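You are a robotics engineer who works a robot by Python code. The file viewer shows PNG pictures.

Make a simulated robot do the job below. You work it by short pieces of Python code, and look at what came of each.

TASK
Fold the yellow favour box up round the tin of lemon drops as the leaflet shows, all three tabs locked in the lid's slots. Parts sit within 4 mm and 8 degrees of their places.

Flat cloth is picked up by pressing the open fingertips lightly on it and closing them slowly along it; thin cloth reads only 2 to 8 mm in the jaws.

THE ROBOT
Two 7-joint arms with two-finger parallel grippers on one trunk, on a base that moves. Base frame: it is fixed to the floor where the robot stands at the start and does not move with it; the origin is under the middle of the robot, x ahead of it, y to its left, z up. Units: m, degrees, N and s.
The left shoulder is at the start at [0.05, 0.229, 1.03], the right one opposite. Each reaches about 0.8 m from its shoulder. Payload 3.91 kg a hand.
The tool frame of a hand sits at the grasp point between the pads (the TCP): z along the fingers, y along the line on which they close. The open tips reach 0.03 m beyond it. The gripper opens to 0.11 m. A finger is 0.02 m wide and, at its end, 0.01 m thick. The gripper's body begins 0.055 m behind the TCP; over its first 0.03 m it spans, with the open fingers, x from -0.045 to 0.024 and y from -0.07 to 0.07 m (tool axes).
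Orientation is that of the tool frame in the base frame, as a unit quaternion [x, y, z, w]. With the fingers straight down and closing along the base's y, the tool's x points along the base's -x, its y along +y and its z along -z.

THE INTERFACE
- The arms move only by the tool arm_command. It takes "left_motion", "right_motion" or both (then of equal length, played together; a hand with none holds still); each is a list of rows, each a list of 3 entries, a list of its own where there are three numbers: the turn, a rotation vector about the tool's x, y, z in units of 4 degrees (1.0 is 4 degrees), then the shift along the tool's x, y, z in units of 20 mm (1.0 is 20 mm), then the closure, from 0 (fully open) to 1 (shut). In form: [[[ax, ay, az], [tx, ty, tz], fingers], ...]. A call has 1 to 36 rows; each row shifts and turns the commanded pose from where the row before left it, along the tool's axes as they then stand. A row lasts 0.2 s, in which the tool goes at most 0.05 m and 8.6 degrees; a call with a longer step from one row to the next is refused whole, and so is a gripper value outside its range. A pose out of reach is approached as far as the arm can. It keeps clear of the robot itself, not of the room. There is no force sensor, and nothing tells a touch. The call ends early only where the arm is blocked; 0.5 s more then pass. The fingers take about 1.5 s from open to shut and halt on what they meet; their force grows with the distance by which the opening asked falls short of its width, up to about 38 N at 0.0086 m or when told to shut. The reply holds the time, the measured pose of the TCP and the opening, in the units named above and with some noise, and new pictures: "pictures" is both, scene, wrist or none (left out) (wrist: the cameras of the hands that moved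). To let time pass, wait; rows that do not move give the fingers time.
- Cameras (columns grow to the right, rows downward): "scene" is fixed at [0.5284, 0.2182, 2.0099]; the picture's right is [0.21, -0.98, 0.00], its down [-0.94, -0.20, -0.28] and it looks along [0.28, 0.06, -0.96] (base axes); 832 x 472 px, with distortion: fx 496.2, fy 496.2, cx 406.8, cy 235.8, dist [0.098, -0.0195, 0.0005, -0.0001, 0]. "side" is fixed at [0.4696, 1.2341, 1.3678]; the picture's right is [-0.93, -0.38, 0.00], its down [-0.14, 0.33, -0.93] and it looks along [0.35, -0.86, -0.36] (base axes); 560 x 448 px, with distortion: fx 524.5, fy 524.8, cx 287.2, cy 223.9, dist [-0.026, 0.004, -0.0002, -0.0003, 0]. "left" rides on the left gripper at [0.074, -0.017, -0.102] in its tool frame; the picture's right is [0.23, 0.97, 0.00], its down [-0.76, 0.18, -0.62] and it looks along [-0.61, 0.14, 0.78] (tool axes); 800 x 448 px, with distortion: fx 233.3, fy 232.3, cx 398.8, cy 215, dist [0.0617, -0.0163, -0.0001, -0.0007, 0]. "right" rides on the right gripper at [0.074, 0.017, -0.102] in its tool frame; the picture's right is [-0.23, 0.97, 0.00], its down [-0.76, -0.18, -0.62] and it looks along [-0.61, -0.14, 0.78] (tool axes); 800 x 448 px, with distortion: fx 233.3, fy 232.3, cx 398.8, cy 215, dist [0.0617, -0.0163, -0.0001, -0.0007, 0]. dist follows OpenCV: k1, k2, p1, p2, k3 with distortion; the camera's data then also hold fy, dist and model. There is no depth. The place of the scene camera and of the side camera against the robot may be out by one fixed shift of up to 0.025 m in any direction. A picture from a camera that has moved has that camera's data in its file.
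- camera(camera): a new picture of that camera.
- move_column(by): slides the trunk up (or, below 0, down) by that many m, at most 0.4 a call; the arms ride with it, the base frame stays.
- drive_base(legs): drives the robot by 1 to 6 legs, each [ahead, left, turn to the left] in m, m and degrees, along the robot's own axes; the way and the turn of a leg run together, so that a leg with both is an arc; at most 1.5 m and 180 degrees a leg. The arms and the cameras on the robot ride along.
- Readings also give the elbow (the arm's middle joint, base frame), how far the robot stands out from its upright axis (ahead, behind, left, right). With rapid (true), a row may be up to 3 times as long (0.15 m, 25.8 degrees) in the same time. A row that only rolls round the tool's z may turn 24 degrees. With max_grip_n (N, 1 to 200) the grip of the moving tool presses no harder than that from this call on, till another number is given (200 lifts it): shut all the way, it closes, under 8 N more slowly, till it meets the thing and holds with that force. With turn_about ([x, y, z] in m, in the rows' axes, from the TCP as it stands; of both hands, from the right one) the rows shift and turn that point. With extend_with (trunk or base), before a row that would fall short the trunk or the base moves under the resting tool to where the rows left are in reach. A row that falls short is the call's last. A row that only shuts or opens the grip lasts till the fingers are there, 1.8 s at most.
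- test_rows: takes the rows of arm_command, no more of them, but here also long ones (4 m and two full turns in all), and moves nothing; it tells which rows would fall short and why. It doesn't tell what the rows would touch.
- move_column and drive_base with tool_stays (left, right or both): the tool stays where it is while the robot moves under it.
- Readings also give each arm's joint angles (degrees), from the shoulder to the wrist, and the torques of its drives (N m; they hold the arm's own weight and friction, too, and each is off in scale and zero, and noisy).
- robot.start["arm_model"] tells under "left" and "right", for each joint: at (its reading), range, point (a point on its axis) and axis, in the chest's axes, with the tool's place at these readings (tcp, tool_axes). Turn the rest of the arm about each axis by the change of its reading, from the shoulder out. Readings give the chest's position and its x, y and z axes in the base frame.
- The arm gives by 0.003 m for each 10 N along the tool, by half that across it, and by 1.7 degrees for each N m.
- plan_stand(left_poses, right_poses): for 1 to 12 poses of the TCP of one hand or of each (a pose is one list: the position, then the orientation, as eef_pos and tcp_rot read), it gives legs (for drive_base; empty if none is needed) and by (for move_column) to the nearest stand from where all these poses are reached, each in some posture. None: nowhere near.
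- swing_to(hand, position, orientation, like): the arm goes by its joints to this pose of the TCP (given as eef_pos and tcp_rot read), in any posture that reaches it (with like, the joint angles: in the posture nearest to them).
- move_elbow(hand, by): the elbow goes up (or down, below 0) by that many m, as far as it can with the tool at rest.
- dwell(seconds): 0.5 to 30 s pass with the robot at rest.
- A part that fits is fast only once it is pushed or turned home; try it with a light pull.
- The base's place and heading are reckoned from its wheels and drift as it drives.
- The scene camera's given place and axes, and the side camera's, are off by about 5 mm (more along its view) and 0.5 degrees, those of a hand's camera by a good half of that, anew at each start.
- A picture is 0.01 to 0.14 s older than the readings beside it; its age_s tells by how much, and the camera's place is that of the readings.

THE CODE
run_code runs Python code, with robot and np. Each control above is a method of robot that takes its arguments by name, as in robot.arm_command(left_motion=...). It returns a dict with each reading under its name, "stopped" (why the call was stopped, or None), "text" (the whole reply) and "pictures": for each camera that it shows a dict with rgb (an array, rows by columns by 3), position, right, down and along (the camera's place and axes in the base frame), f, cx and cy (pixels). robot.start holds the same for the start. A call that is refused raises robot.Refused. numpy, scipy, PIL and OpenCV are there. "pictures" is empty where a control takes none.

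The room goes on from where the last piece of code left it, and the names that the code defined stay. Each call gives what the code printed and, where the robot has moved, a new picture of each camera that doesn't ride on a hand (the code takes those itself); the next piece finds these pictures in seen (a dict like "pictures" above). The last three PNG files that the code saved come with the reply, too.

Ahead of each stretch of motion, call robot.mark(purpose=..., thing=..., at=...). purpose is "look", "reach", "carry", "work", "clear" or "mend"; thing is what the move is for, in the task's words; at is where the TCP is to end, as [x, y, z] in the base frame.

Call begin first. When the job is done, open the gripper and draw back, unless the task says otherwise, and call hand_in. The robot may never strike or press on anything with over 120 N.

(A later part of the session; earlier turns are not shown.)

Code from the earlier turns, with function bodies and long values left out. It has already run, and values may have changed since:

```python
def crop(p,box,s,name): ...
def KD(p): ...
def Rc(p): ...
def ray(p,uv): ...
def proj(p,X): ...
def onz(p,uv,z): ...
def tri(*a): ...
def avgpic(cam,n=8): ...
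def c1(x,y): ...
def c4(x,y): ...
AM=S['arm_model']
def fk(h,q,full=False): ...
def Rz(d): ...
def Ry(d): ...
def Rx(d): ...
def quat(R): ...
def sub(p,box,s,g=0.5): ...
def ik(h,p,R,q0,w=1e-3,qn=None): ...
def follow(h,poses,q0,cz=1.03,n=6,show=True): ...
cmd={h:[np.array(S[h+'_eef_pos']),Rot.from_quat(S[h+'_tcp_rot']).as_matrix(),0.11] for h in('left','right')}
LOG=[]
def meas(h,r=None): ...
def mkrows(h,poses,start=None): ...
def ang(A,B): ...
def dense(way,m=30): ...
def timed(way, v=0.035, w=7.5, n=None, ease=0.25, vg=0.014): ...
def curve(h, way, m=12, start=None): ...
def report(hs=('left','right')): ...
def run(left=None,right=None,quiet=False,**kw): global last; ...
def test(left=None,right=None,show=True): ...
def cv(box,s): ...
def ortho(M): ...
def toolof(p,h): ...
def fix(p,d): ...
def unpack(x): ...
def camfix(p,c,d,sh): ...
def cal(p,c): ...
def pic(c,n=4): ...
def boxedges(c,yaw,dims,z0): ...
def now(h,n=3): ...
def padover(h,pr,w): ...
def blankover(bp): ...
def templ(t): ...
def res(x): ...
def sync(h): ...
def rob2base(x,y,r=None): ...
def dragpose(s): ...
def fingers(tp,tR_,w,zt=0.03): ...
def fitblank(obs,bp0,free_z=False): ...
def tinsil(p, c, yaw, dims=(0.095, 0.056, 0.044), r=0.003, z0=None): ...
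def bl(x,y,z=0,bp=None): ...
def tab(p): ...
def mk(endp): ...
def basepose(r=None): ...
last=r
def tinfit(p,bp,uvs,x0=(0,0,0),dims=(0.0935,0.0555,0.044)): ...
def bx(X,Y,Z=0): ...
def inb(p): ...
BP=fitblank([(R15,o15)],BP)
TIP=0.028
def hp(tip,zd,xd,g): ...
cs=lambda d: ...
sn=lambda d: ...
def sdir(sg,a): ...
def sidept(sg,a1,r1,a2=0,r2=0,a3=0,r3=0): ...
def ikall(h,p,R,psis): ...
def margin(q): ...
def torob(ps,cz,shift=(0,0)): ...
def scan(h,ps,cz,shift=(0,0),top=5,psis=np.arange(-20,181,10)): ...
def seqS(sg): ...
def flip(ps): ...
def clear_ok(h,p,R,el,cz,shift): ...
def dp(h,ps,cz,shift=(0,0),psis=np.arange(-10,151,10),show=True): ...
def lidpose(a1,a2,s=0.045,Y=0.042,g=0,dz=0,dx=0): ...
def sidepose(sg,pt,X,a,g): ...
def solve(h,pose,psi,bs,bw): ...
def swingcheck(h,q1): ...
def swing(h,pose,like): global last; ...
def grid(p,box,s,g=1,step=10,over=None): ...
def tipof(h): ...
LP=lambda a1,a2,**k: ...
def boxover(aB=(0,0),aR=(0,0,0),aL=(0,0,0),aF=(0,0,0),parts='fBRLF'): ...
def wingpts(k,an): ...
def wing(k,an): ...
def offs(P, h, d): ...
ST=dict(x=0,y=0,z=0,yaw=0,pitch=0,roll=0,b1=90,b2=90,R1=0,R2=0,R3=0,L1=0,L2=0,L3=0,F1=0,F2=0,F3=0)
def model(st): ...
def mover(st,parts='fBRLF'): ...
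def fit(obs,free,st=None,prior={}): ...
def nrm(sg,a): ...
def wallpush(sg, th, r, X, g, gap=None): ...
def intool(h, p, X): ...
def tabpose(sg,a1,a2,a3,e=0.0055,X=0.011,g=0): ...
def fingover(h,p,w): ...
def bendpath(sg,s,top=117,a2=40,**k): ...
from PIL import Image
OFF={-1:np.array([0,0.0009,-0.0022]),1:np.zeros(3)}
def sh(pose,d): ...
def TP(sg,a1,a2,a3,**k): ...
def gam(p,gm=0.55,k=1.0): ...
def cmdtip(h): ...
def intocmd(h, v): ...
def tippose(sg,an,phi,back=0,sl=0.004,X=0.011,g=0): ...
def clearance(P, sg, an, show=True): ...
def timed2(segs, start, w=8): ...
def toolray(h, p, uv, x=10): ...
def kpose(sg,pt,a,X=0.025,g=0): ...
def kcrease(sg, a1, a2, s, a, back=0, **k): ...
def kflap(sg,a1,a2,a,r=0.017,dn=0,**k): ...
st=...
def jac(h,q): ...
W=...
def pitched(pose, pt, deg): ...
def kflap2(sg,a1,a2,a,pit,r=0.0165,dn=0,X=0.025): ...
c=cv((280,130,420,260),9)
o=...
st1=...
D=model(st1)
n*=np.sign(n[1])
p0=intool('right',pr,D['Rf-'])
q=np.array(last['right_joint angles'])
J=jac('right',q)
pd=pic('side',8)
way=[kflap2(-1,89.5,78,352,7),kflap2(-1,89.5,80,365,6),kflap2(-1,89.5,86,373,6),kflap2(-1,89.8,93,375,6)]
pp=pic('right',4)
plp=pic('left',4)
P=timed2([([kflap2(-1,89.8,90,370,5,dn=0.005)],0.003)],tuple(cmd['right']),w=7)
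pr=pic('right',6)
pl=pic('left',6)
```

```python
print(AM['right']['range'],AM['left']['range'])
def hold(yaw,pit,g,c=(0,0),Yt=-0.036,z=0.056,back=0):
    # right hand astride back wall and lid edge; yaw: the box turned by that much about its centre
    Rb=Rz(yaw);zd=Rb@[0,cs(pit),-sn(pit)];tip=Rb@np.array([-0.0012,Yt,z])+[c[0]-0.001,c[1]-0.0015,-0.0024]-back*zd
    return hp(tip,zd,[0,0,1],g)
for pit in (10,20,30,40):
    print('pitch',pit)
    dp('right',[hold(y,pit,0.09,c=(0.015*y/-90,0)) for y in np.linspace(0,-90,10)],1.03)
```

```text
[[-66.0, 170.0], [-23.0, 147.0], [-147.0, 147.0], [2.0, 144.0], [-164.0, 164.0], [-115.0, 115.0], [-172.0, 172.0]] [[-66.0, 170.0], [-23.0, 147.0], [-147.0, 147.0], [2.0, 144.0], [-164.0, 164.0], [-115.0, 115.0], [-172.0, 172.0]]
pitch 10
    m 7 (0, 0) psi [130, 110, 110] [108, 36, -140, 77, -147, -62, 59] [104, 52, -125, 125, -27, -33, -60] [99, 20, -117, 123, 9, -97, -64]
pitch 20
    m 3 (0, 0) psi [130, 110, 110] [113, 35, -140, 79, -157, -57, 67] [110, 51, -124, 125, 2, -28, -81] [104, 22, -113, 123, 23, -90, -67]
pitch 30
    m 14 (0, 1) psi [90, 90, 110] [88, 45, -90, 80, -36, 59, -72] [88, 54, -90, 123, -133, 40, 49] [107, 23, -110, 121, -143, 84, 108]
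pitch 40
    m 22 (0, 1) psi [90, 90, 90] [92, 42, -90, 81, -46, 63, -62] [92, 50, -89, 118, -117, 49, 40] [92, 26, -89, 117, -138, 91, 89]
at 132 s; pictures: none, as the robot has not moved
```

```python
for pit in (45,55,65,75,88):
    print('pitch',pit)
    def hold(yaw,pit,g,c=(0,0),Yt=-0.036,z=0.05,back=0):
        Rb=Rz(yaw);zd=Rb@[0,cs(pit),-sn(pit)];tip=Rb@np.array([-0.0012,Yt,z])+[c[0]-0.001,c[1]-0.0015,-0.0024]-back*zd
        return hp(tip,zd,Rb@[0,sn(pit),cs(pit)],g)
    dp('right',[hold(y,pit,0.09,c=(0.015*y/-90,0)) for y in np.linspace(0,-90,10)],1.03)
    print('  only the hold:');dp('right',[hold(0,pit,0.09)]*2,1.03)
```

```text
pitch 45
    m 25 (0, 1) psi [90, 100, 100] [93, 41, -90, 81, -51, 65, -58] [105, 46, -103, 116, -109, 45, 40] [102, 26, -98, 114, -127, 84, 93]
  only the hold:
    m 44 (0, 0) psi [80, 80, 80] [84, 40, -77, 81, 120, -70, 126] [84, 40, -77, 81, 120, -70, 126] [84, 40, -77, 81, 120, -70, 126]
    m 50 (0, 1) psi [90, 90, 90] [93, 41, -90, 81, -51, 65, -58] [93, 41, -90, 81, -51, 65, -58] [93, 41, -90, 81, -51, 65, -58]
pitch 55
    m 32 (0, 1) psi [100, 100, 100] [103, 37, -102, 80, -51, 65, -55] [106, 41, -101, 109, -96, 55, 33] [104, 25, -96, 108, -113, 82, 85]
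  only the hold:
    m 43 (0, 0) psi [90, 90, 90] [95, 37, -90, 80, 120, -71, 129] [95, 37, -90, 80, 120, -71, 129] [95, 37, -90, 80, 120, -71, 129]
    m 45 (0, 1) psi [100, 100, 100] [103, 37, -102, 80, -51, 65, -55] [103, 37, -102, 80, -51, 65, -55] [103, 37, -102, 80, -51, 65, -55]
pitch 65
    m 40 (0, 1) psi [100, 100, 110] [105, 32, -101, 79, -59, 72, -48] [107, 36, -99, 101, -88, 65, 27] [113, 22, -105, 100, -95, 74, 79]
  only the hold:
    m 40 (0, 0) psi [100, 100, 100] [105, 32, -101, 79, 121, -72, 132] [105, 32, -101, 79, 121, -72, 132] [105, 32, -101, 79, 121, -72, 132]
    m 43 (0, 1) psi [100, 100, 100] [105, 32, -101, 79, -59, 72, -48] [105, 32, -101, 79, -59, 72, -48] [105, 32, -101, 79, -59, 72, -48]
pitch 75
    m 37 (0, 1) psi [110, 110, 110] [112, 26, -110, 77, -58, 74, -46] [114, 28, -109, 92, -74, 69, 21] [113, 20, -105, 90, -83, 77, 69]
  only the hold:
    m 37 (0, 0) psi [110, 110, 110] [112, 26, -110, 77, 122, -74, 134] [112, 26, -110, 77, 122, -74, 134] [112, 26, -110, 77, 122, -74, 134]
    m 37 (0, 1) psi [110, 110, 110] [112, 26, -110, 77, -58, 74, -46] [112, 26, -110, 77, -58, 74, -46] [112, 26, -110, 77, -58, 74, -46]
pitch 88
    m 30 (0, 1) psi [110, 110, 110] [111, 19, -108, 73, -67, 85, -40] [112, 19, -107, 79, -69, 83, 16] [111, 15, -106, 77, -70, 85, 58]
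  only the hold:
    m 30 (0, 0) psi [110, 110, 110] [111, 19, -108, 73, 113, -85, 140] [111, 19, -108, 73, 113, -85, 140] [111, 19, -108, 73, 113, -85, 140]
    m 30 (0, 1) psi [110, 110, 110] [111, 19, -108, 73, -67, 85, -40] [111, 19, -108, 73, -67, 85, -40] [111, 19, -108, 73, -67, 85, -40]
at 132 s; pictures: none, as the robot has not moved
```

```python
OFF[1]=np.array([0,-0.0015,-0.0024])
kwp=dict(X=0.028,sl=0.002)
seqL=[wallpush(1,0,0.054,-0.0345,0.04),wallpush(1,20,0.054,-0.0345,0.04),wallpush(1,40,0.054,-0.0345,0.04),TP(1,40,0,0),TP(1,38,25,30),TP(1,25,32,70),TP(1,15,30,100),
 sidepose(1,np.array([0,0.15,0.06]),0.02,185,0),tippose(1,(15,12,53),45,**kwp),tippose(1,(0,11,102),46,**kwp),tippose(1,(0,0,165),90,**kwp),sidepose(1,np.array([0,0.171,0.046]),0.03,296,0),kcrease(1,9,12,0.006,328),kflap(1,34,21,326),kflap(1,66,20,335),kflap(1,89,57,355),kflap2(1,89.8,93,372,6)]
for sft in ((0,0),(0,-0.06),(0,-0.12),(-0.04,0),(-0.04,-0.08)):
    print('base shift',sft);dp('left',seqL,1.03,shift=sft)
```

```text
base shift (0, 0)
    m 19 (0, 0) psi [30, 80, 130] [19, 18, -52, 122, -48, -67, 151] [65, 37, -88, 118, -24, -81, -42] [112, 4, -128, 109, 20, -88, -152]
base shift (0, -0.06)
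    m 15 (0, 0) psi [40, 100, 130] [18, 30, -49, 128, -42, -65, 155] [85, 46, -111, 121, -20, -79, -26] [115, 14, -132, 117, 14, -86, -151]
base shift (0, -0.12)
    m 11 (0, 0) psi [50, 100, 120] [14, 42, -41, 131, -38, -59, 161] [83, 58, -109, 122, -25, -69, -25] [110, 30, -129, 122, 3, -83, -160]
base shift (-0.04, 0)
    m 17 (0, 0) psi [20, 100, 130] [16, 10, -42, 115, -47, -56, 143] [85, 33, -109, 109, -15, -80, -26] [111, 5, -128, 101, 18, -81, -155]
base shift (-0.04, -0.08)
    m 14 (0, 0) psi [30, 100, 130] [13, 23, -34, 122, -37, -52, 145] [84, 47, -108, 114, -20, -70, -25] [114, 17, -133, 111, 11, -78, -153]
at 132 s; pictures: none, as the robot has not moved
```

```python
def rp(tip,pit,a,g,sg=-1):
    tip=np.array(tip)/1000;return pitched(sidepose(sg,tip*[0,1,1],tip[0],a,g),tip,pit)
way=[rp((22,-54,98),22,325,0.015),rp((10,-52,106),52,262,0.055),rp((0,-45,98),79,205,0.10),rp((-2,-43.5,82),90,180,0.11)]
P=timed(curve('right',way),v=0.02,w=8.3)
print(len(P));test(right=P)
q=follow('right',[(p,R) for p,R in [(torob([x],0)[0]) for x in P[::4]+P[-1:]]],last['right_joint angles'],n=2)
for p,R,g in P[::2]: print(round(min(inb(p+R@[sx*.01,sy*(g/2+.012),z])[2] for sx in(1,-1) for sy in(1,-1) for z in(0.028,-0.04))*1000),end=' ')
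```

```text
27
every row is in reach
[ 106.   29. -123.  121.    4.  -86. -160.] err 0.0 0.0 elbow [ 0.32 -0.36  1.1 ]
[ 104.   34. -109.  121.   19.  -83. -146.] err 0.0 0.0 elbow [ 0.31 -0.38  1.09]
[ 100.   34.  -95.  117.   37.  -85. -129.] err 0.0 0.0 elbow [ 0.31 -0.39  1.08]
[  98.   32.  -84.  109.   55.  -90. -112.] err 0.0 0.0 elbow [ 0.32 -0.38  1.07]
[ 95.  29. -76. 100.  66. -97. -91.] err 0.0 0.0 elbow [ 0.33 -0.36  1.06]
[  94.   23.  -72.   86.   76. -104.  -68.] err 0.0 0.0 elbow [ 0.34 -0.33  1.06]
[  92.   18.  -69.   73.   83. -110.  -44.] err 0.0 0.0 elbow [ 0.35 -0.31  1.05]
[  92.   17.  -69.   70.   84. -111.  -38.] err 0.0 0.0 elbow [ 0.35 -0.3   1.05]
69 73 75 78 81 87 95 97 92 88 86 87 84 82
at 132 s; pictures: scene, side
```

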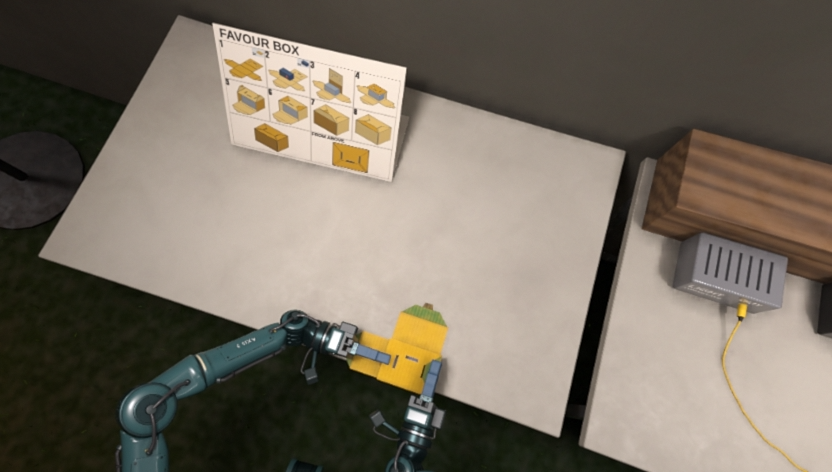

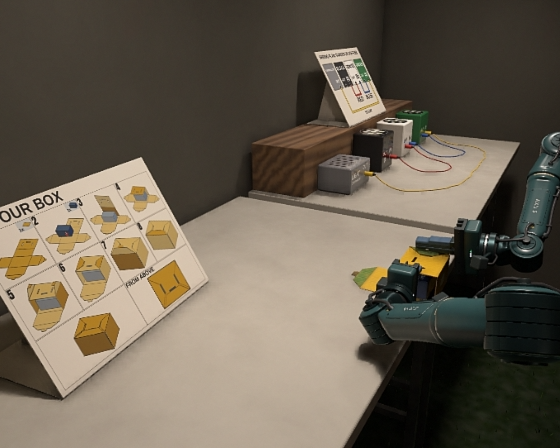

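```python
robot.mark(purpose='reach',thing='favour box, to steady it',at=P[-1][0].tolist())
run(right=P)
pr=pic('right',6)
st=dict(ST,x=-1.5,y=-1.5,z=-2.3,R1=91,R2=90,R3=92)
grid(gam(pr,1,1),(230,60,560,300),4.5,step=20).save('a.png')
grid(gam(pr,1,1),(230,60,560,300),4.5,step=20,over=mover(st,'RBF')).save('b.png')
```

```text
t 138.0 rows 27 chest [0.0526, 0.3327, 1.0301]
right p [0.5808 0.1861 0.9623] dev mm [1.2 1.7 0.3] deg [ 0.2 -0.   0.1] grip 0.1097 
   q [97.0, 18.6, -78.0, 70.2, 91.6, -105.5, -37.6] tq [15.3, 0.61, 5.46, 1.25, 0.14, -0.08, 0.0] elb [0.3658, -0.0139, 1.0724]
at 138 s; pictures: scene, side, a.png, b.png
```

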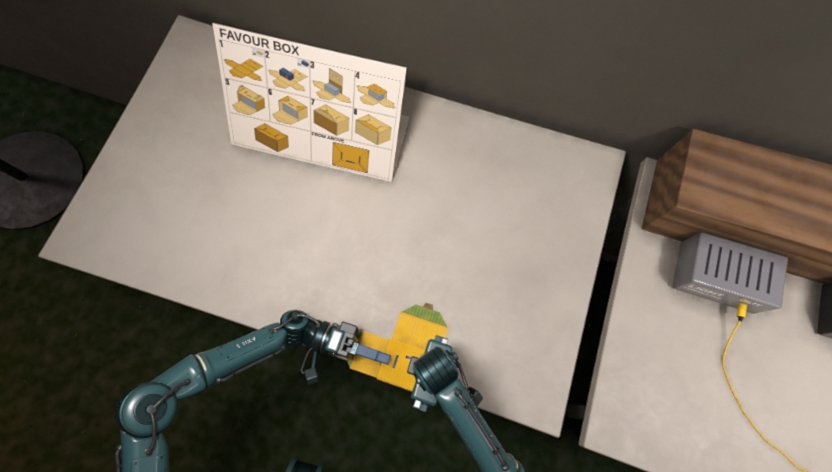

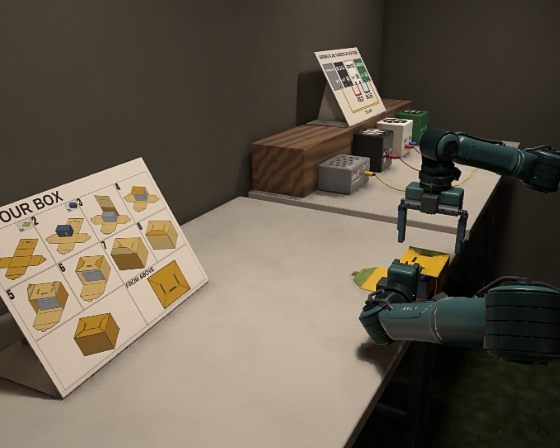

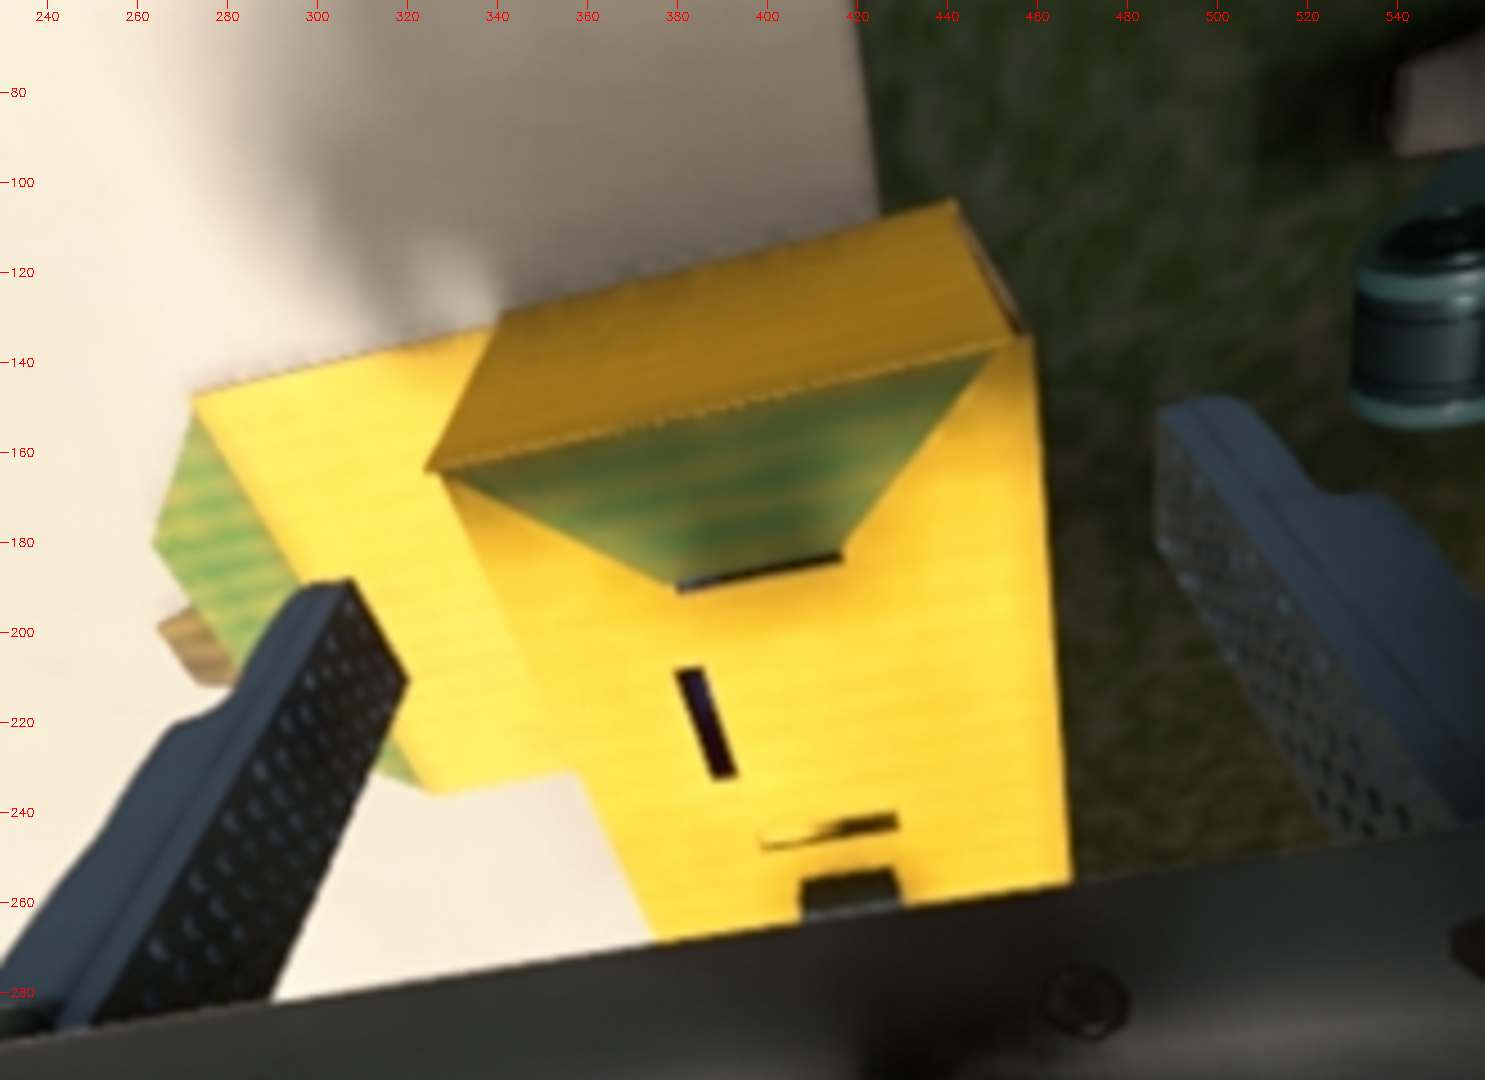

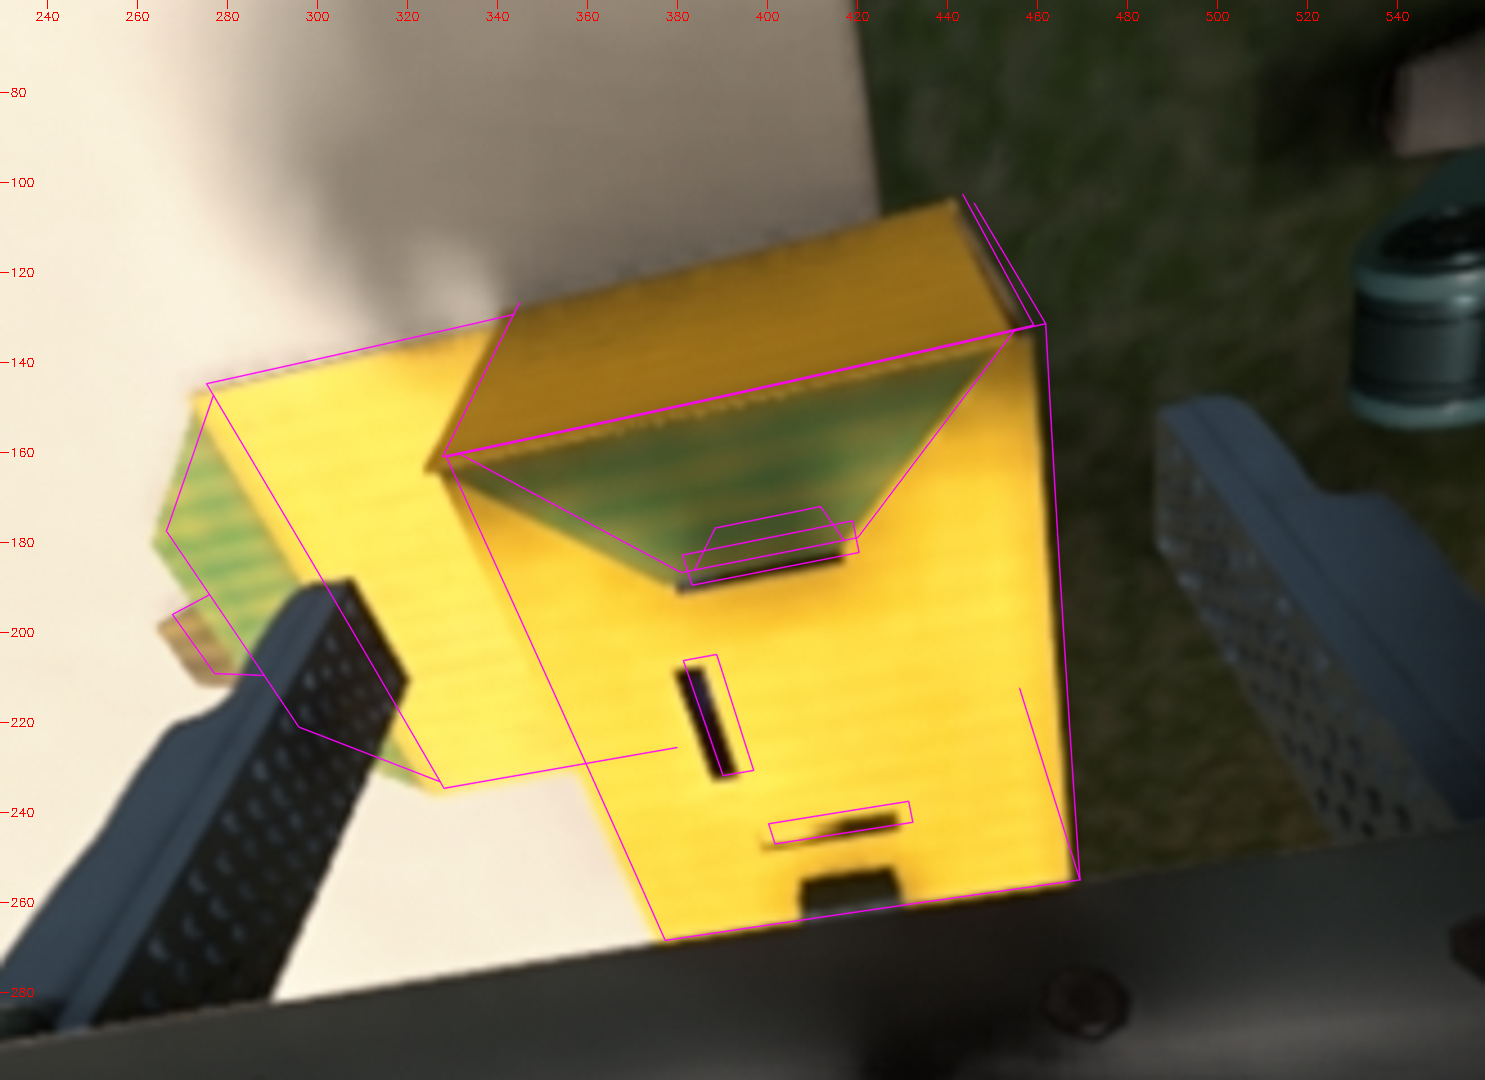

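```python
c=cv((230,60,560,300),4.5)
o={'Rw+':c(425,469),'Btr':c(1031,334),'Si1r':c(678,595),'Si0r':c(845,561),'Sf1r':c(675,671),'Sf0r':c(704,666),'Sf1l':c(713,781),'Sf0l':c(739,776),'So0l':c(900,830),'Si0l':c(896,811),'Fw-':c(191,397),'Rh-':c(952,201),'Ff-':c(152,543)}
st=fit([(pr,o)],['x','y','z','yaw','b1','R1'],dict(st),prior={'x':(0,3),'y':(0,3),'z':(-2.2,2),'b1':(90,1),'R1':(91,1)})
D=model(st)
for kk in ['Btr','Ber','Btl','Bel','cbr','cfl']: print(kk,intool('right',pr,D[kk]).round(1),intocmd('right',intool('right',pr,D[kk])).round(1))
a_=intocmd('right',intool('right',pr,D['Btr']*.86+D['Btl']*.14));b_=intocmd('right',intool('right',pr,D['Ber']*.86+D['Bel']*.14));Xc=(a_[0]+b_[0])/2;print(a_,b_,Xc)
P=timed(curve('right',[rp((Xc,-43,66),90,180,0.106),rp((Xc,-43,53),90,180,0.100)]),v=0.012,w=8.3)
P+=[(P[-1][0],P[-1][1],0.0)]
RH=P[-1]
if abs(Xc+1)<3.5:
    robot.mark(purpose='reach',thing='favour box, to steady it',at=P[-1][0].tolist())
    run(right=P,max_grip_n=7)
    pr=pic('right',4);grid(gam(pr,1,1),(230,60,560,300),4.5,step=20).save('a.png')
```

```text
rms 0.48 x=0.7±0.4 y=-1.0±0.3 z=-0.5±0.6 yaw=0.2±0.2 b1=90.1±0.4 R1=91.0±0.4
Btr [15.6 43.2 44.9] [-45.2 -59.1  65.1]
Ber [ 15.2 -45.9  45.1] [ 43.9 -58.7  64.9]
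Btl [-101.8   43.8   44.9] [-45.8  58.3  65.1]
Bel [-102.2  -45.3   45. ] [43.3 58.7 65. ]
cbr [ 17.6  43.3 109.8] [-45.3 -61.1   0.2]
cfl [-104.3  -46.9  109.8] [44.9 60.8  0.2]
[-45.2504 -42.7051  65.091 ] [ 43.8482 -42.2178  64.9473] -0.7010875831973813
t 140.4 rows 6 chest [0.0526, 0.3327, 1.03]
right p [0.5798 0.1853 0.9325] dev mm [-1.2  0.6 -0.5] deg [-0.1 -0.1  0.1] grip 0.0886 
   q [94.0, 19.4, -78.8, 72.1, 89.7, -103.0, -37.1] tq [15.73, -0.4, 5.48, 1.18, -0.11, 0.24, 0.06] elb [0.3663, -0.0187, 1.0564]
at 140 s; pictures: scene, side, a.png
```

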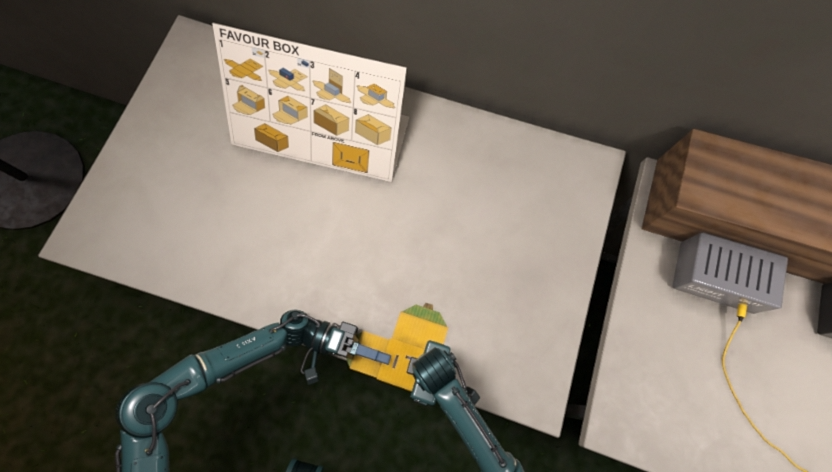

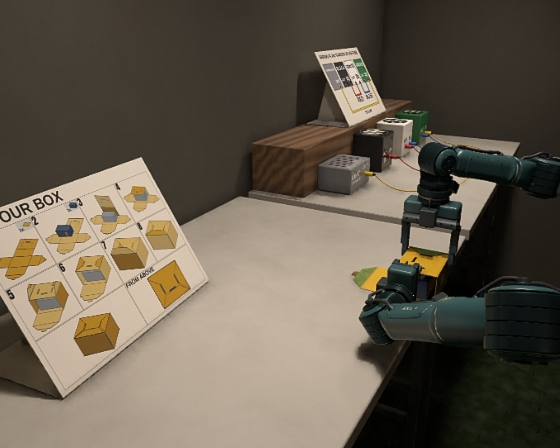

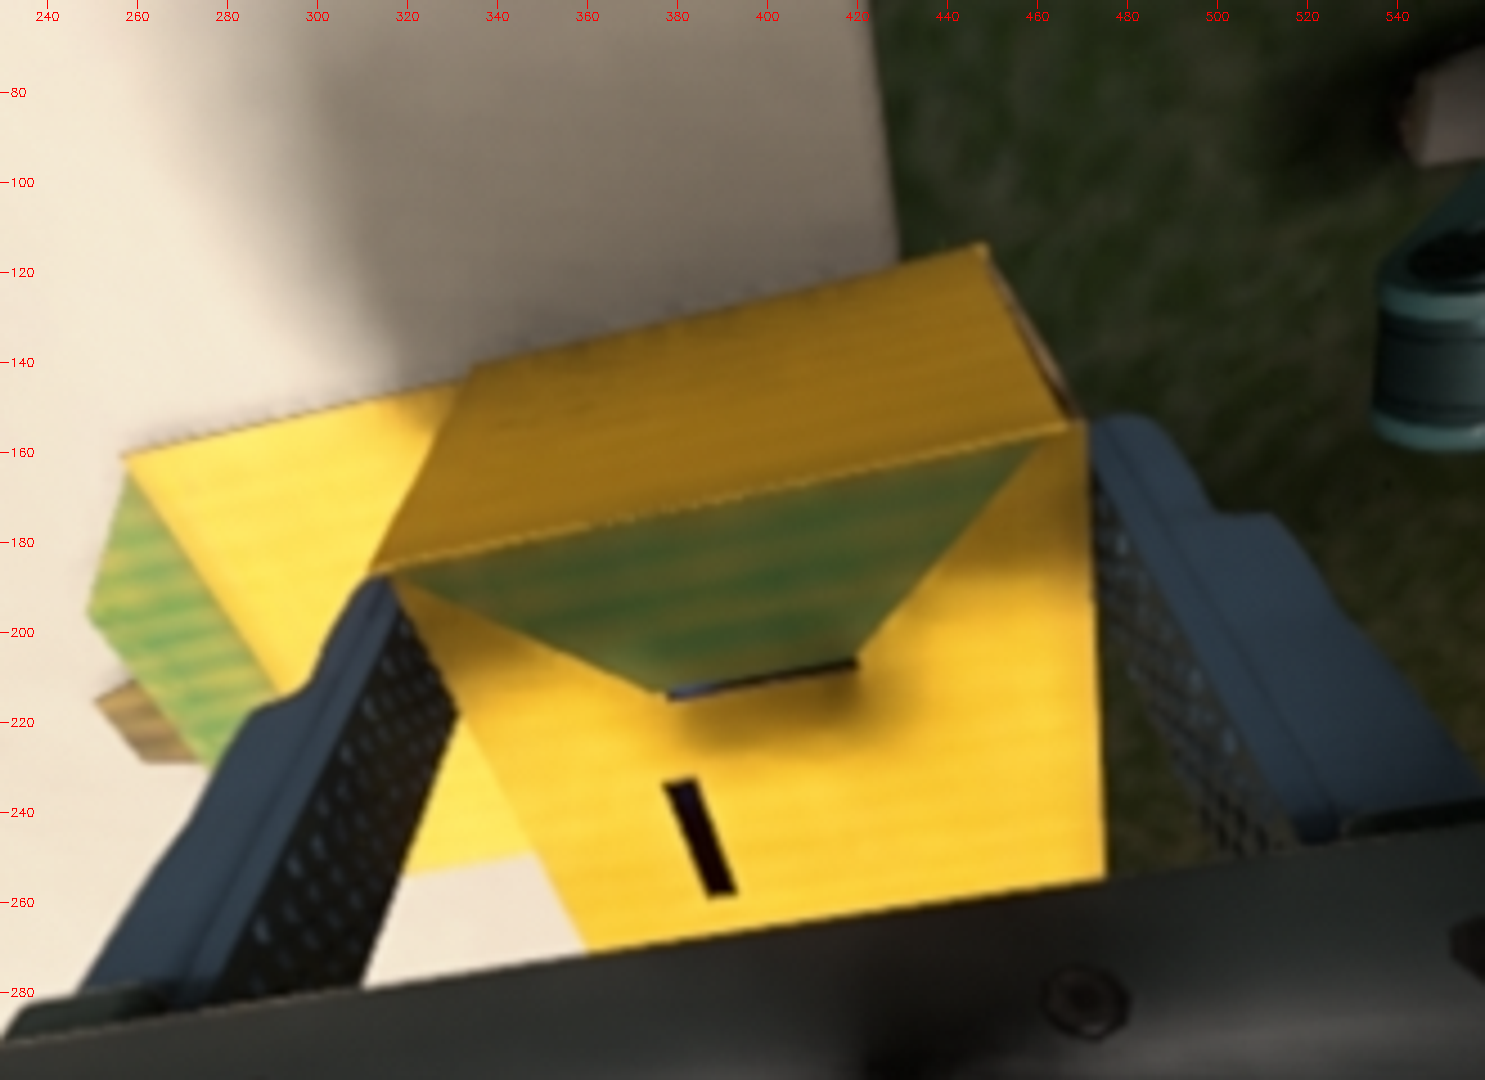

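```python
p0,R0,g0=cmd['left'];print(cmdtip('left'),(Rz(BP[3]+180).T@R0).round(2))
Lout=[(p0,R0,0.008),sh((p0,R0,0.009),(0,0.022,0.001)),sh((p0,R0,0.025),(-0.01,0.05,0.014))]
pre=sidepose(1,np.array([0,0.115,0.035]),-0.068,0,0.04)
for psi in (30,50,70):
    q1=solve('left',pre,psi,0,0);print(psi,q1.round(),margin(q1).round())
def yawpose(tip,yaw,g,pit=0):
    z=Rz(yaw)@[cs(pit),0,-sn(pit)];return hp(np.array(tip)/1000,z,Rz(yaw)@[0,-1,0],g)
way=[Lout[2],yawpose((-25,104,76),-60,0.035),yawpose((-50,112,62),-30,0.04),yawpose((-66,115,40),-5,0.04),wallpush(1,0,0.054,-0.055,0.04,gap=0.012)]
Pt=timed(curve('left',way,start=Lout[1]),v=0.02,w=8.3)
q=follow('left',torob(Pt[::2],0),last['left_joint angles'],n=2)
r=test(left=Lout[:2]+Pt)
print(r.keys())
```

```text
[-1.9 44.2 62.4] [[-1.  0. -0.]
 [-0.  0. -1.]
 [-0. -1. -0.]]
30 [ 19.  19. -56. 129. -49. -73. 148.] 15.0
50 [ 36.  27. -72. 129. -44. -87. 161.] 11.0
70 [ 56.  30. -91. 129. -35. -98. 175.] -3.0
[  99.   33. -128.   77.   38.   58.  144.] err 0.0 0.0 elbow [0.32 0.38 1.06]
[ 102.   37. -130.   81.   37.   59.  145.] err 0.0 0.0 elbow [0.3  0.4  1.07]
[ 101.   48. -124.  100.   47.   35.  130.] err 0.0 0.0 elbow [0.27 0.45 1.06]
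[  93.   55. -114.  116.   96.   21.   77.] err 0.0 0.0 elbow [0.24 0.47 1.03]
[ 101.   50. -127.  128.  138.   46.   39.] err 0.0 0.0 elbow [0.26 0.46 1.06]
[  96.   41. -125.  134.  153.   74.   27.] err 0.0 0.0 elbow [0.3  0.42 1.05]
[  88.   28. -120.  132.  161.  101.   21.] err 0.0 0.0 elbow [0.33 0.36 1.01]
[  83.   23. -119.  125.  161.  107.   22.] err 0.0 0.0 elbow [0.34 0.34 0.98]
every row is in reach
dict_keys(['stopped', 'text', 'every row is in reach', 'pictures'])
at 140 s; pictures: scene, side
```

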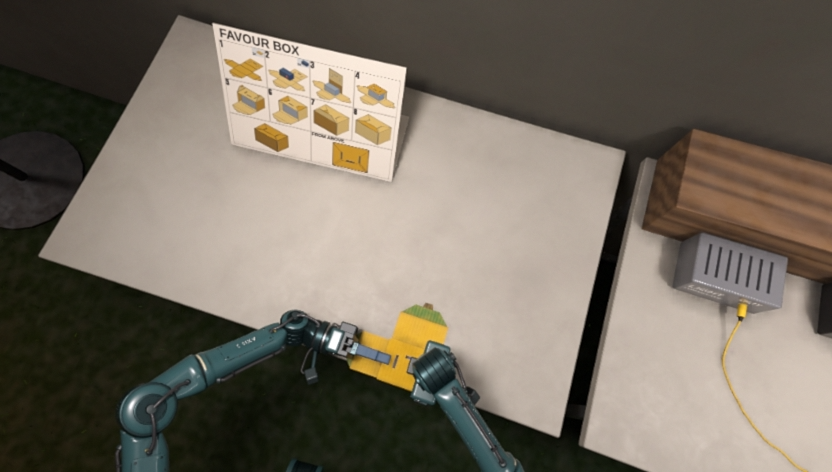

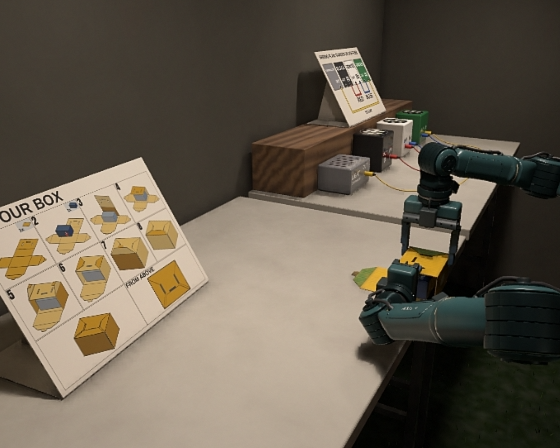

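```python
def swingcheck2(h,q0,q1,g=0.04):
    c,y=basepose()
    for t in np.linspace(0,1,11):
        p,R,Pj=fk(h,q0+(q1-q0)*t,True);f=lambda v:(inb(c+Rz(y)@v)*1000).round().astype(int)
        pts=[p+R@[sx*.01,sy*(g/2+.012),.03] for sx in(1,-1) for sy in(1,-1)]+[p+R@[sx,sy*.056,z] for sx in(.024,-.045) for sy in(1,-1) for z in(-.055,-.12)]
        Q=np.array([f(v) for v in pts]);over=Q[Q[:,0]>-50]
        print(round(t,1),'tip',f(p+0.03*R[:,2]),'cam',f(p+R@[.074,0,-.102]),'wrist',f(Pj[5]),'elbow',f(Pj[3]),'low over table',over[:,2].min() if len(over) else None,'minY',Q[:,1].min())
A1=sh((p0,R0,0.03),(-0.012,0.062,0.03))
q0=follow('left',torob(Lout[1:]+[A1],0),last['left_joint angles'],n=3)
pre=sidepose(1,np.array([0,0.118,0.045]),-0.066,0,0.04)
q1=solve('left',pre,30,0,0);print(q1.round())
swingcheck2('left',q0,q1)
```

```text
[  99.   32. -128.   77.   38.   58.  144.] err 0.0 0.0 elbow [0.32 0.38 1.06]
[ 102.   37. -130.   81.   36.   59.  145.] err 0.0 0.0 elbow [0.3  0.4  1.07]
[ 105.   39. -130.   82.   36.   60.  147.] err 0.0 0.0 elbow [0.3  0.41 1.08]
[ 19.  19. -55. 130. -48. -74. 146.]
0.0 tip [-14 104  92] cam [-88 236  92] wrist [-14 324  92] elbow [-245  461  229] low over table 36 minY 104
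0.1 tip [-37  53  29] cam [-111  184   44] wrist [-37 271  53] elbow [-233  450  195] low over table -18 minY 49
0.2 tip [-64   8 -18] cam [-140  136    6] wrist [-68 223  23] elbow [-227  440  158] low over table -57 minY 1
0.3 tip [-89 -32 -47] cam [-171   93  -22] wrist [-103  182    4] elbow [-226  430  121] low over table -78 minY -40
0.4 tip [-106  -64  -56] cam [-198   54  -36] wrist [-139  148   -6] elbow [-232  420   82] low over table None minY -73
0.5 tip [-112  -85  -47] cam [-219   21  -38] wrist [-174  122   -7] elbow [-243  410   45] low over table None minY -95
0.6 tip [-108  -91  -26] cam [-231   -4  -29] wrist [-205  105   -1] elbow [-260  400    9] low over table None minY -102
0.7 tip [-94 -75   2] cam [-233  -17  -11] wrist [-232   96   10] elbow [-283  391  -24] low over table None minY -87
0.8 tip [-76 -34  28] cam [-225  -15   11] wrist [-253   96   22] elbow [-312  381  -54] low over table None minY -46
0.9 tip [-62  32  44] cam [-211    5   31] wrist [-270  104   35] elbow [-344  372  -79] low over table None minY 20
1.0 tip [-64 118  45] cam [-196   44   45] wrist [-284  118   45] elbow [-381  363 -100] low over table None minY 94
at 140 s; pictures: none, as the robot has not moved
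```

```python
def flip(p): return (p[0],p[1]@Rz(180),p[2])
seqF=[flip(p) for p in seqL[:7]]+[sidepose(1,np.array([0,0.17,0.05]),0.02,300,0),sidepose(1,np.array([0,0.17,0.05]),0.02,260,0)]+seqL[8:]
res=dp('left',seqF,1.03)
for q in res[0,0]: print(q.round())
for tip,a in (((-70,135,75),180),((-75,150,100),200),((-80,170,110),215)):
    pre=sidepose(1,np.array([0,tip[1],tip[2]])/1000,tip[0]/1000,a,0.04)
    for psi in (80,100):
        q1=solve('left',pre,psi,0,0);print(tip,a,psi,q1.round(),margin(q1).round())
A1=sh((p0,R0,0.03),(-0.02,0.08,0.04))
q0=follow('left',torob(Lout[1:]+[A1],0),last['left_joint angles'],n=3)
pre=sidepose(1,np.array([0,0.15,0.08]),-0.07,190,0.04)
q1=solve('left',pre,100,0,0);print(q1.round());swingcheck2('left',q0,q1)
```

```text
m 19 (0, 0) psi [60, 80, 130] [45, 29, -78, 122, -39, -86, -10] [65, 37, -88, 118, -24, -81, -42] [112, 4, -128, 109, 20, -88, -152]
    m 18 (0, 1) psi [20, 30, 30] [13, 12, -46, 122, 130, 61, 144] [23, 18, -40, 118, 144, 58, 98] [36, 3, -51, 109, 145, 76, -51]
[ 45.  29. -78. 122. -39. -86. -10.]
[ 47.  27. -78. 123. -37. -88. -32.]
[ 50.  24. -78. 122. -35. -91. -53.]
[ 57.  34. -78. 121. -25. -83. -48.]
[ 70.  31. -89. 120. -20. -89. -93.]
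[  68.   32.  -90.  119.  -22.  -88. -126.]
[  66.   32.  -92.  118.  -25.  -87. -142.]
[  64.   40.  -87.  120.  -25.  -81. -118.]
[ 64.  40. -87. 120. -25. -81. -78.]
[ 65.  37. -88. 118. -24. -81. -42.]
[ 63.  36. -90. 115. -28. -80. -41.]
[ 63.  33. -92. 113. -29. -82. -84.]
[  75.   39.  -99.  118.  -21.  -82. -105.]
[  82.   34. -113.  116.  -20.  -87. -127.]
[  86.   31. -111.  117.  -14.  -89. -128.]
[  98.   21. -117.  116.   -2.  -93. -130.]
[ 105.    9. -122.  110.    8.  -94. -142.]
[ 112.    4. -128.  109.   20.  -88. -152.]
(-70, 135, 75) 180 80 [  69.   33.  -95.  135.  -25. -103.   -1.] 9.0
(-70, 135, 75) 180 100 [  89.   29. -114.  135.  -13. -109.   17.] 6.0
(-75, 150, 100) 200 80 [  70.   36.  -92.  139.  -21. -103.  -23.] 5.0
(-75, 150, 100) 200 100 [  92.   33. -112.  139.  -10. -108.   -5.] 5.0
(-80, 170, 110) 215 80 [  70.   41.  -89.  143.  -20. -101.  -40.] 1.0
(-80, 170, 110) 215 100 [  94.   38. -112.  143.  -10. -106.  -20.] 1.0
[  99.   32. -128.   77.   38.   58.  144.] err 0.0 0.0 elbow [0.32 0.38 1.06]
[ 102.   37. -130.   81.   36.   59.  145.] err 0.0 0.0 elbow [0.3  0.4  1.07]
[ 107.   42. -132.   84.   34.   61.  148.] err 0.0 0.0 elbow [0.28 0.42 1.09]
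[  90.   32. -114.  137.  -13. -107.    7.]
0.0 tip [-22 122 102] cam [-96 254 102] wrist [-22 342 102] elbow [-257  474  236] low over table 46 minY 122
0.1 tip [-16  95  51] cam [-101  220   55] wrist [-39 310  90] elbow [-252  470  230] low over table 6 minY 88
0.2 tip [-13  78   6] cam [-105  198   12] wrist [-60 280  79] elbow [-247  465  224] low over table -24 minY 66
0.3 tip [-10  70 -27] cam [-105  188  -22] wrist [-83 253  71] elbow [-243  461  218] low over table -51 minY 52
0.4 tip [ -8  68 -47] cam [-102  187  -42] wrist [-109  228   65] elbow [-239  457  212] low over table -62 minY 45
0.5 tip [ -7  71 -52] cam [-100  190  -46] wrist [-137  206   62] elbow [-235  452  205] low over table -66 minY 46
0.6 tip [ -8  77 -43] cam [-102  195  -34] wrist [-166  188   61] elbow [-231  447  198] low over table -67 minY 53
0.7 tip [-13  86 -22] cam [-111  201   -9] wrist [-196  173   63] elbow [-228  443  191] low over table -52 minY 61
0.8 tip [-24 101   9] cam [-131  207   24] wrist [-227  161   66] elbow [-225  438  184] low over table -24 minY 71
0.9 tip [-42 122  44] cam [-161  214   59] wrist [-258  154   72] elbow [-222  434  176] low over table 12 minY 89
1.0 tip [-68 150  80] cam [-200  223   93] wrist [-288  150   80] elbow [-219  429  169] low over table None minY 96
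at 140 s; pictures: none, as the robot has not moved
```

```python
cB,yB=basepose();RBm=Rz(-BP[3]-180)@Rz(yB);tBm=Rz(-BP[3]-180)@(cB-BP[:3])
def hullpts(h,q,g=0.04):
    p,R,Pj=fk(h,q,True)
    loc=np.array([[sx*.01,sy*(g/2+.012),.03] for sx in(1,-1) for sy in(1,-1)]+[[sx,sy*.056,z] for sx in(.024,-.045) for sy in(1,-1) for z in(-.055,-.12)]+[[.09,sy*.035,-.1] for sy in(1,-1)])
    return ((p+loc@R.T)@RBm.T+tBm)*1000,(RBm@(p+.03*R[:,2])+tBm)*1000
def swingscore(h,q0,q1):
    cl=1e9;tips=[]
    for t in np.linspace(0,1,15):
        Q,tp=hullpts(h,q0+(q1-q0)*t);tips.append(tp)
        dt=np.hypot(np.maximum(-30-Q[:,0],0),np.maximum(Q[:,2],0)).min()
        db=np.linalg.norm(np.maximum(np.abs(Q-[0,-20,60])-[70,80,60],0),axis=1).min()
        cl=min(cl,dt,db)
    tips=np.array(tips);return cl,np.linalg.norm(np.diff(tips,axis=0),axis=1).sum(),tips
out=[]
qL=np.array(last['left_joint angles'])
for tipA,yawA,pitA in [((x,y,z),yw,pt) for x in(-20,-50) for y in(130,170) for z in(110,150,190) for yw in(-90,-70) for pt in(0,)]:
    A=yawpose(tipA,yawA,0.04,pitA);q0=follow('left',torob([Lout[2],A],0),qL,n=2,show=False)
    for tipB in [(-70,y,z) for y in(130,170) for z in(60,100,140)]:
        B=sidepose(1,np.array([0,tipB[1],tipB[2]])/1000,tipB[0]/1000,180,0.04)
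        for psi in(50,65,80):
            q1=solve('left',B,psi,0,0)
            if margin(q1)<7: continue
            cl,L,tips=swingscore('left',q0,q1)
            tot=L+np.linalg.norm(np.array(tipA)-[0,70,65])+np.linalg.norm(np.array(tipB)-[-50,115,15])
            out.append((round(tot),round(cl),tipA,yawA,tipB,psi,round(min(tipA[2],tipB[2])-tips[:,2].min())))
for o_ in sorted([o for o in out if o[1]>=25])[:12]: print(o_)
print(max(o[1] for o in out))
```

```text
3
at 140 s; pictures: none, as the robot has not moved
```

```python
def ypr(tip,yaw,pit,a,g):
    R0_=sidepose(1,np.zeros(3),0,a,g)[1];RB=Rz(BP[3]+180);R=RB@Rz(yaw)@Ry(pit)@RB.T@R0_
    return (bx(*np.array(tip)/1000)-TIP*R[:,2],R,g)
out=[]
for tipA in [(-10,110,90),(-15,130,110),(-15,150,130),(-20,180,120)]:
    A=yawpose(tipA,-90,0.04);q0=follow('left',torob([Lout[2],A],0),qL,n=2,show=False)
    for tipM in [(x,y,z) for x in(-30,-60) for y in(130,170,210) for z in(90,120,150)]:
        for yw in(-55,-45,-35):
          for pt in(0,12,24):
            M=ypr(tipM,yw,pt,110,0.04);pm,Rm=torob([M],1.03)[0]
            for s in ikall('left',pm,Rm,[70,80,90,100,110]):
                q1=s[3]
                if s[1]!=0 or s[2]!=0 or margin(q1)<8 or not(-40<q1[5]<-12) or abs(q1[4])>60: continue
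                cl,L,tips=swingscore('left',q0,q1)
                tot=L+np.linalg.norm(np.array(tipA)-[0,70,65])+np.linalg.norm(np.array(tipM)-[-50,115,15])
                out.append((round(tot),round(cl),tipA,tipM,yw,pt,s[0],round(min(tipA[2],tipM[2])-tips[:,2].min()),q1.round().tolist()))
for o_ in sorted([o for o in out if o[1]>=30])[:10]: print(o_)
print(len(out),max(o[1] for o in out))
```

```text
(225, 34, (-10, 110, 90), (-30, 170, 90), -45, 24, 110, 1, [126.0, 60.0, -132.0, 124.0, 42.0, -12.0, 42.0])
(226, 34, (-10, 110, 90), (-60, 170, 90), -45, 24, 110, 4, [131.0, 62.0, -137.0, 130.0, 34.0, -15.0, 50.0])
(236, 31, (-10, 110, 90), (-30, 170, 90), -35, 24, 110, 20, [125.0, 58.0, -130.0, 129.0, 26.0, -28.0, 63.0])
(240, 31, (-10, 110, 90), (-30, 170, 90), -35, 24, 100, 9, [109.0, 62.0, -112.0, 129.0, 35.0, -32.0, 48.0])
(244, 30, (-10, 110, 90), (-60, 170, 90), -35, 24, 100, 13, [112.0, 65.0, -114.0, 135.0, 33.0, -35.0, 51.0])
(244, 54, (-15, 130, 110), (-30, 170, 90), -45, 24, 110, 1, [126.0, 60.0, -132.0, 124.0, 42.0, -12.0, 42.0])
(245, 52, (-15, 130, 110), (-60, 170, 90), -45, 24, 110, 1, [131.0, 62.0, -137.0, 130.0, 34.0, -15.0, 50.0])
(246, 30, (-10, 110, 90), (-60, 170, 90), -35, 24, 110, 23, [129.0, 60.0, -133.0, 135.0, 23.0, -31.0, 66.0])
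(248, 34, (-10, 110, 90), (-60, 170, 90), -45, 24, 100, 1, [114.0, 68.0, -117.0, 130.0, 51.0, -21.0, 27.0])
(255, 34, (-10, 110, 90), (-30, 170, 90), -45, 24, 100, 1, [111.0, 64.0, -114.0, 124.0, 58.0, -19.0, 20.0])
956 74
at 140 s; pictures: none, as the robot has not moved
```

```python
pl0=pic('left',4)
A=yawpose((-14,124,104),-88,0.04)
P=[(p0,R0,0.008)]+timed2([([sh((p0,R0,0.009),(0,0.022,0.001))],0.008),([sh((p0,R0,0.022),(-0.004,0.05,0.014)),A],0.022)],(p0,R0,0.008))
test(left=P)
robot.mark(purpose='clear',thing='lid of the favour box',at=P[-1][0].tolist())
run(left=P)
pl=pic('left',6);pr=pic('right',4)
st=dict(ST,x=0,y=0,z=-1,R1=91,R2=90,R3=92)
grid(gam(pl0,0.7,1.1),(340,40,680,280),4,step=20).save('a.png')
grid(gam(pl,0.7,1.1),(340,40,680,280),4,step=20).save('b.png')
grid(gam(pr,1,1),(230,60,560,300),3,step=20).save('c.png')
q0=np.array(last['left_joint angles'])
for a in(130,150,165):
  for yw in(-40,-35):
    M=ypr((-45,168,88),yw,22,a,0.04);q1=solve('left',M,100,0,0);cl,L,tips=swingscore('left',q0,q1);print(a,yw,q1.round(),round(cl),round(L),tips.min(0).round())
```

```text
every row is in reach
t 143.1 rows 9 chest [0.0526, 0.3317, 1.0313]
left p [0.5872 0.3814 0.9572] dev mm [0.3 1.3 1.2] deg [ 0.1  0.2 -0.1] grip 0.0426 
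   q [105.7, 42.9, -128.8, 84.2, 33.1, 58.3, 149.4] tq [12.5, -1.41, 6.29, -1.65, 0.69, 0.55, 0.06] elb [0.3794, 0.7295, 1.0825]
130 -40 [ 110.   66. -114.  130.   34.  -25.   25.] 43 79 [-44. 117.  87.]
130 -35 [ 109.   64. -113.  133.   28.  -33.   34.] 39 93 [-44. 112.  79.]
150 -40 [ 110.   66. -114.  130.   34.  -25.    5.] 42 79 [-44. 117.  87.]
150 -35 [ 109.   64. -113.  133.   28.  -33.   14.] 39 93 [-44. 112.  79.]
165 -40 [ 110.   66. -114.  130.   34.  -25.  -10.] 34 79 [-44. 117.  87.]
165 -35 [ 109.   64. -113.  133.   28.  -33.   -1.] 38 93 [-44. 112.  79.]
at 143 s; pictures: scene, side, a.png, b.png, c.png
```

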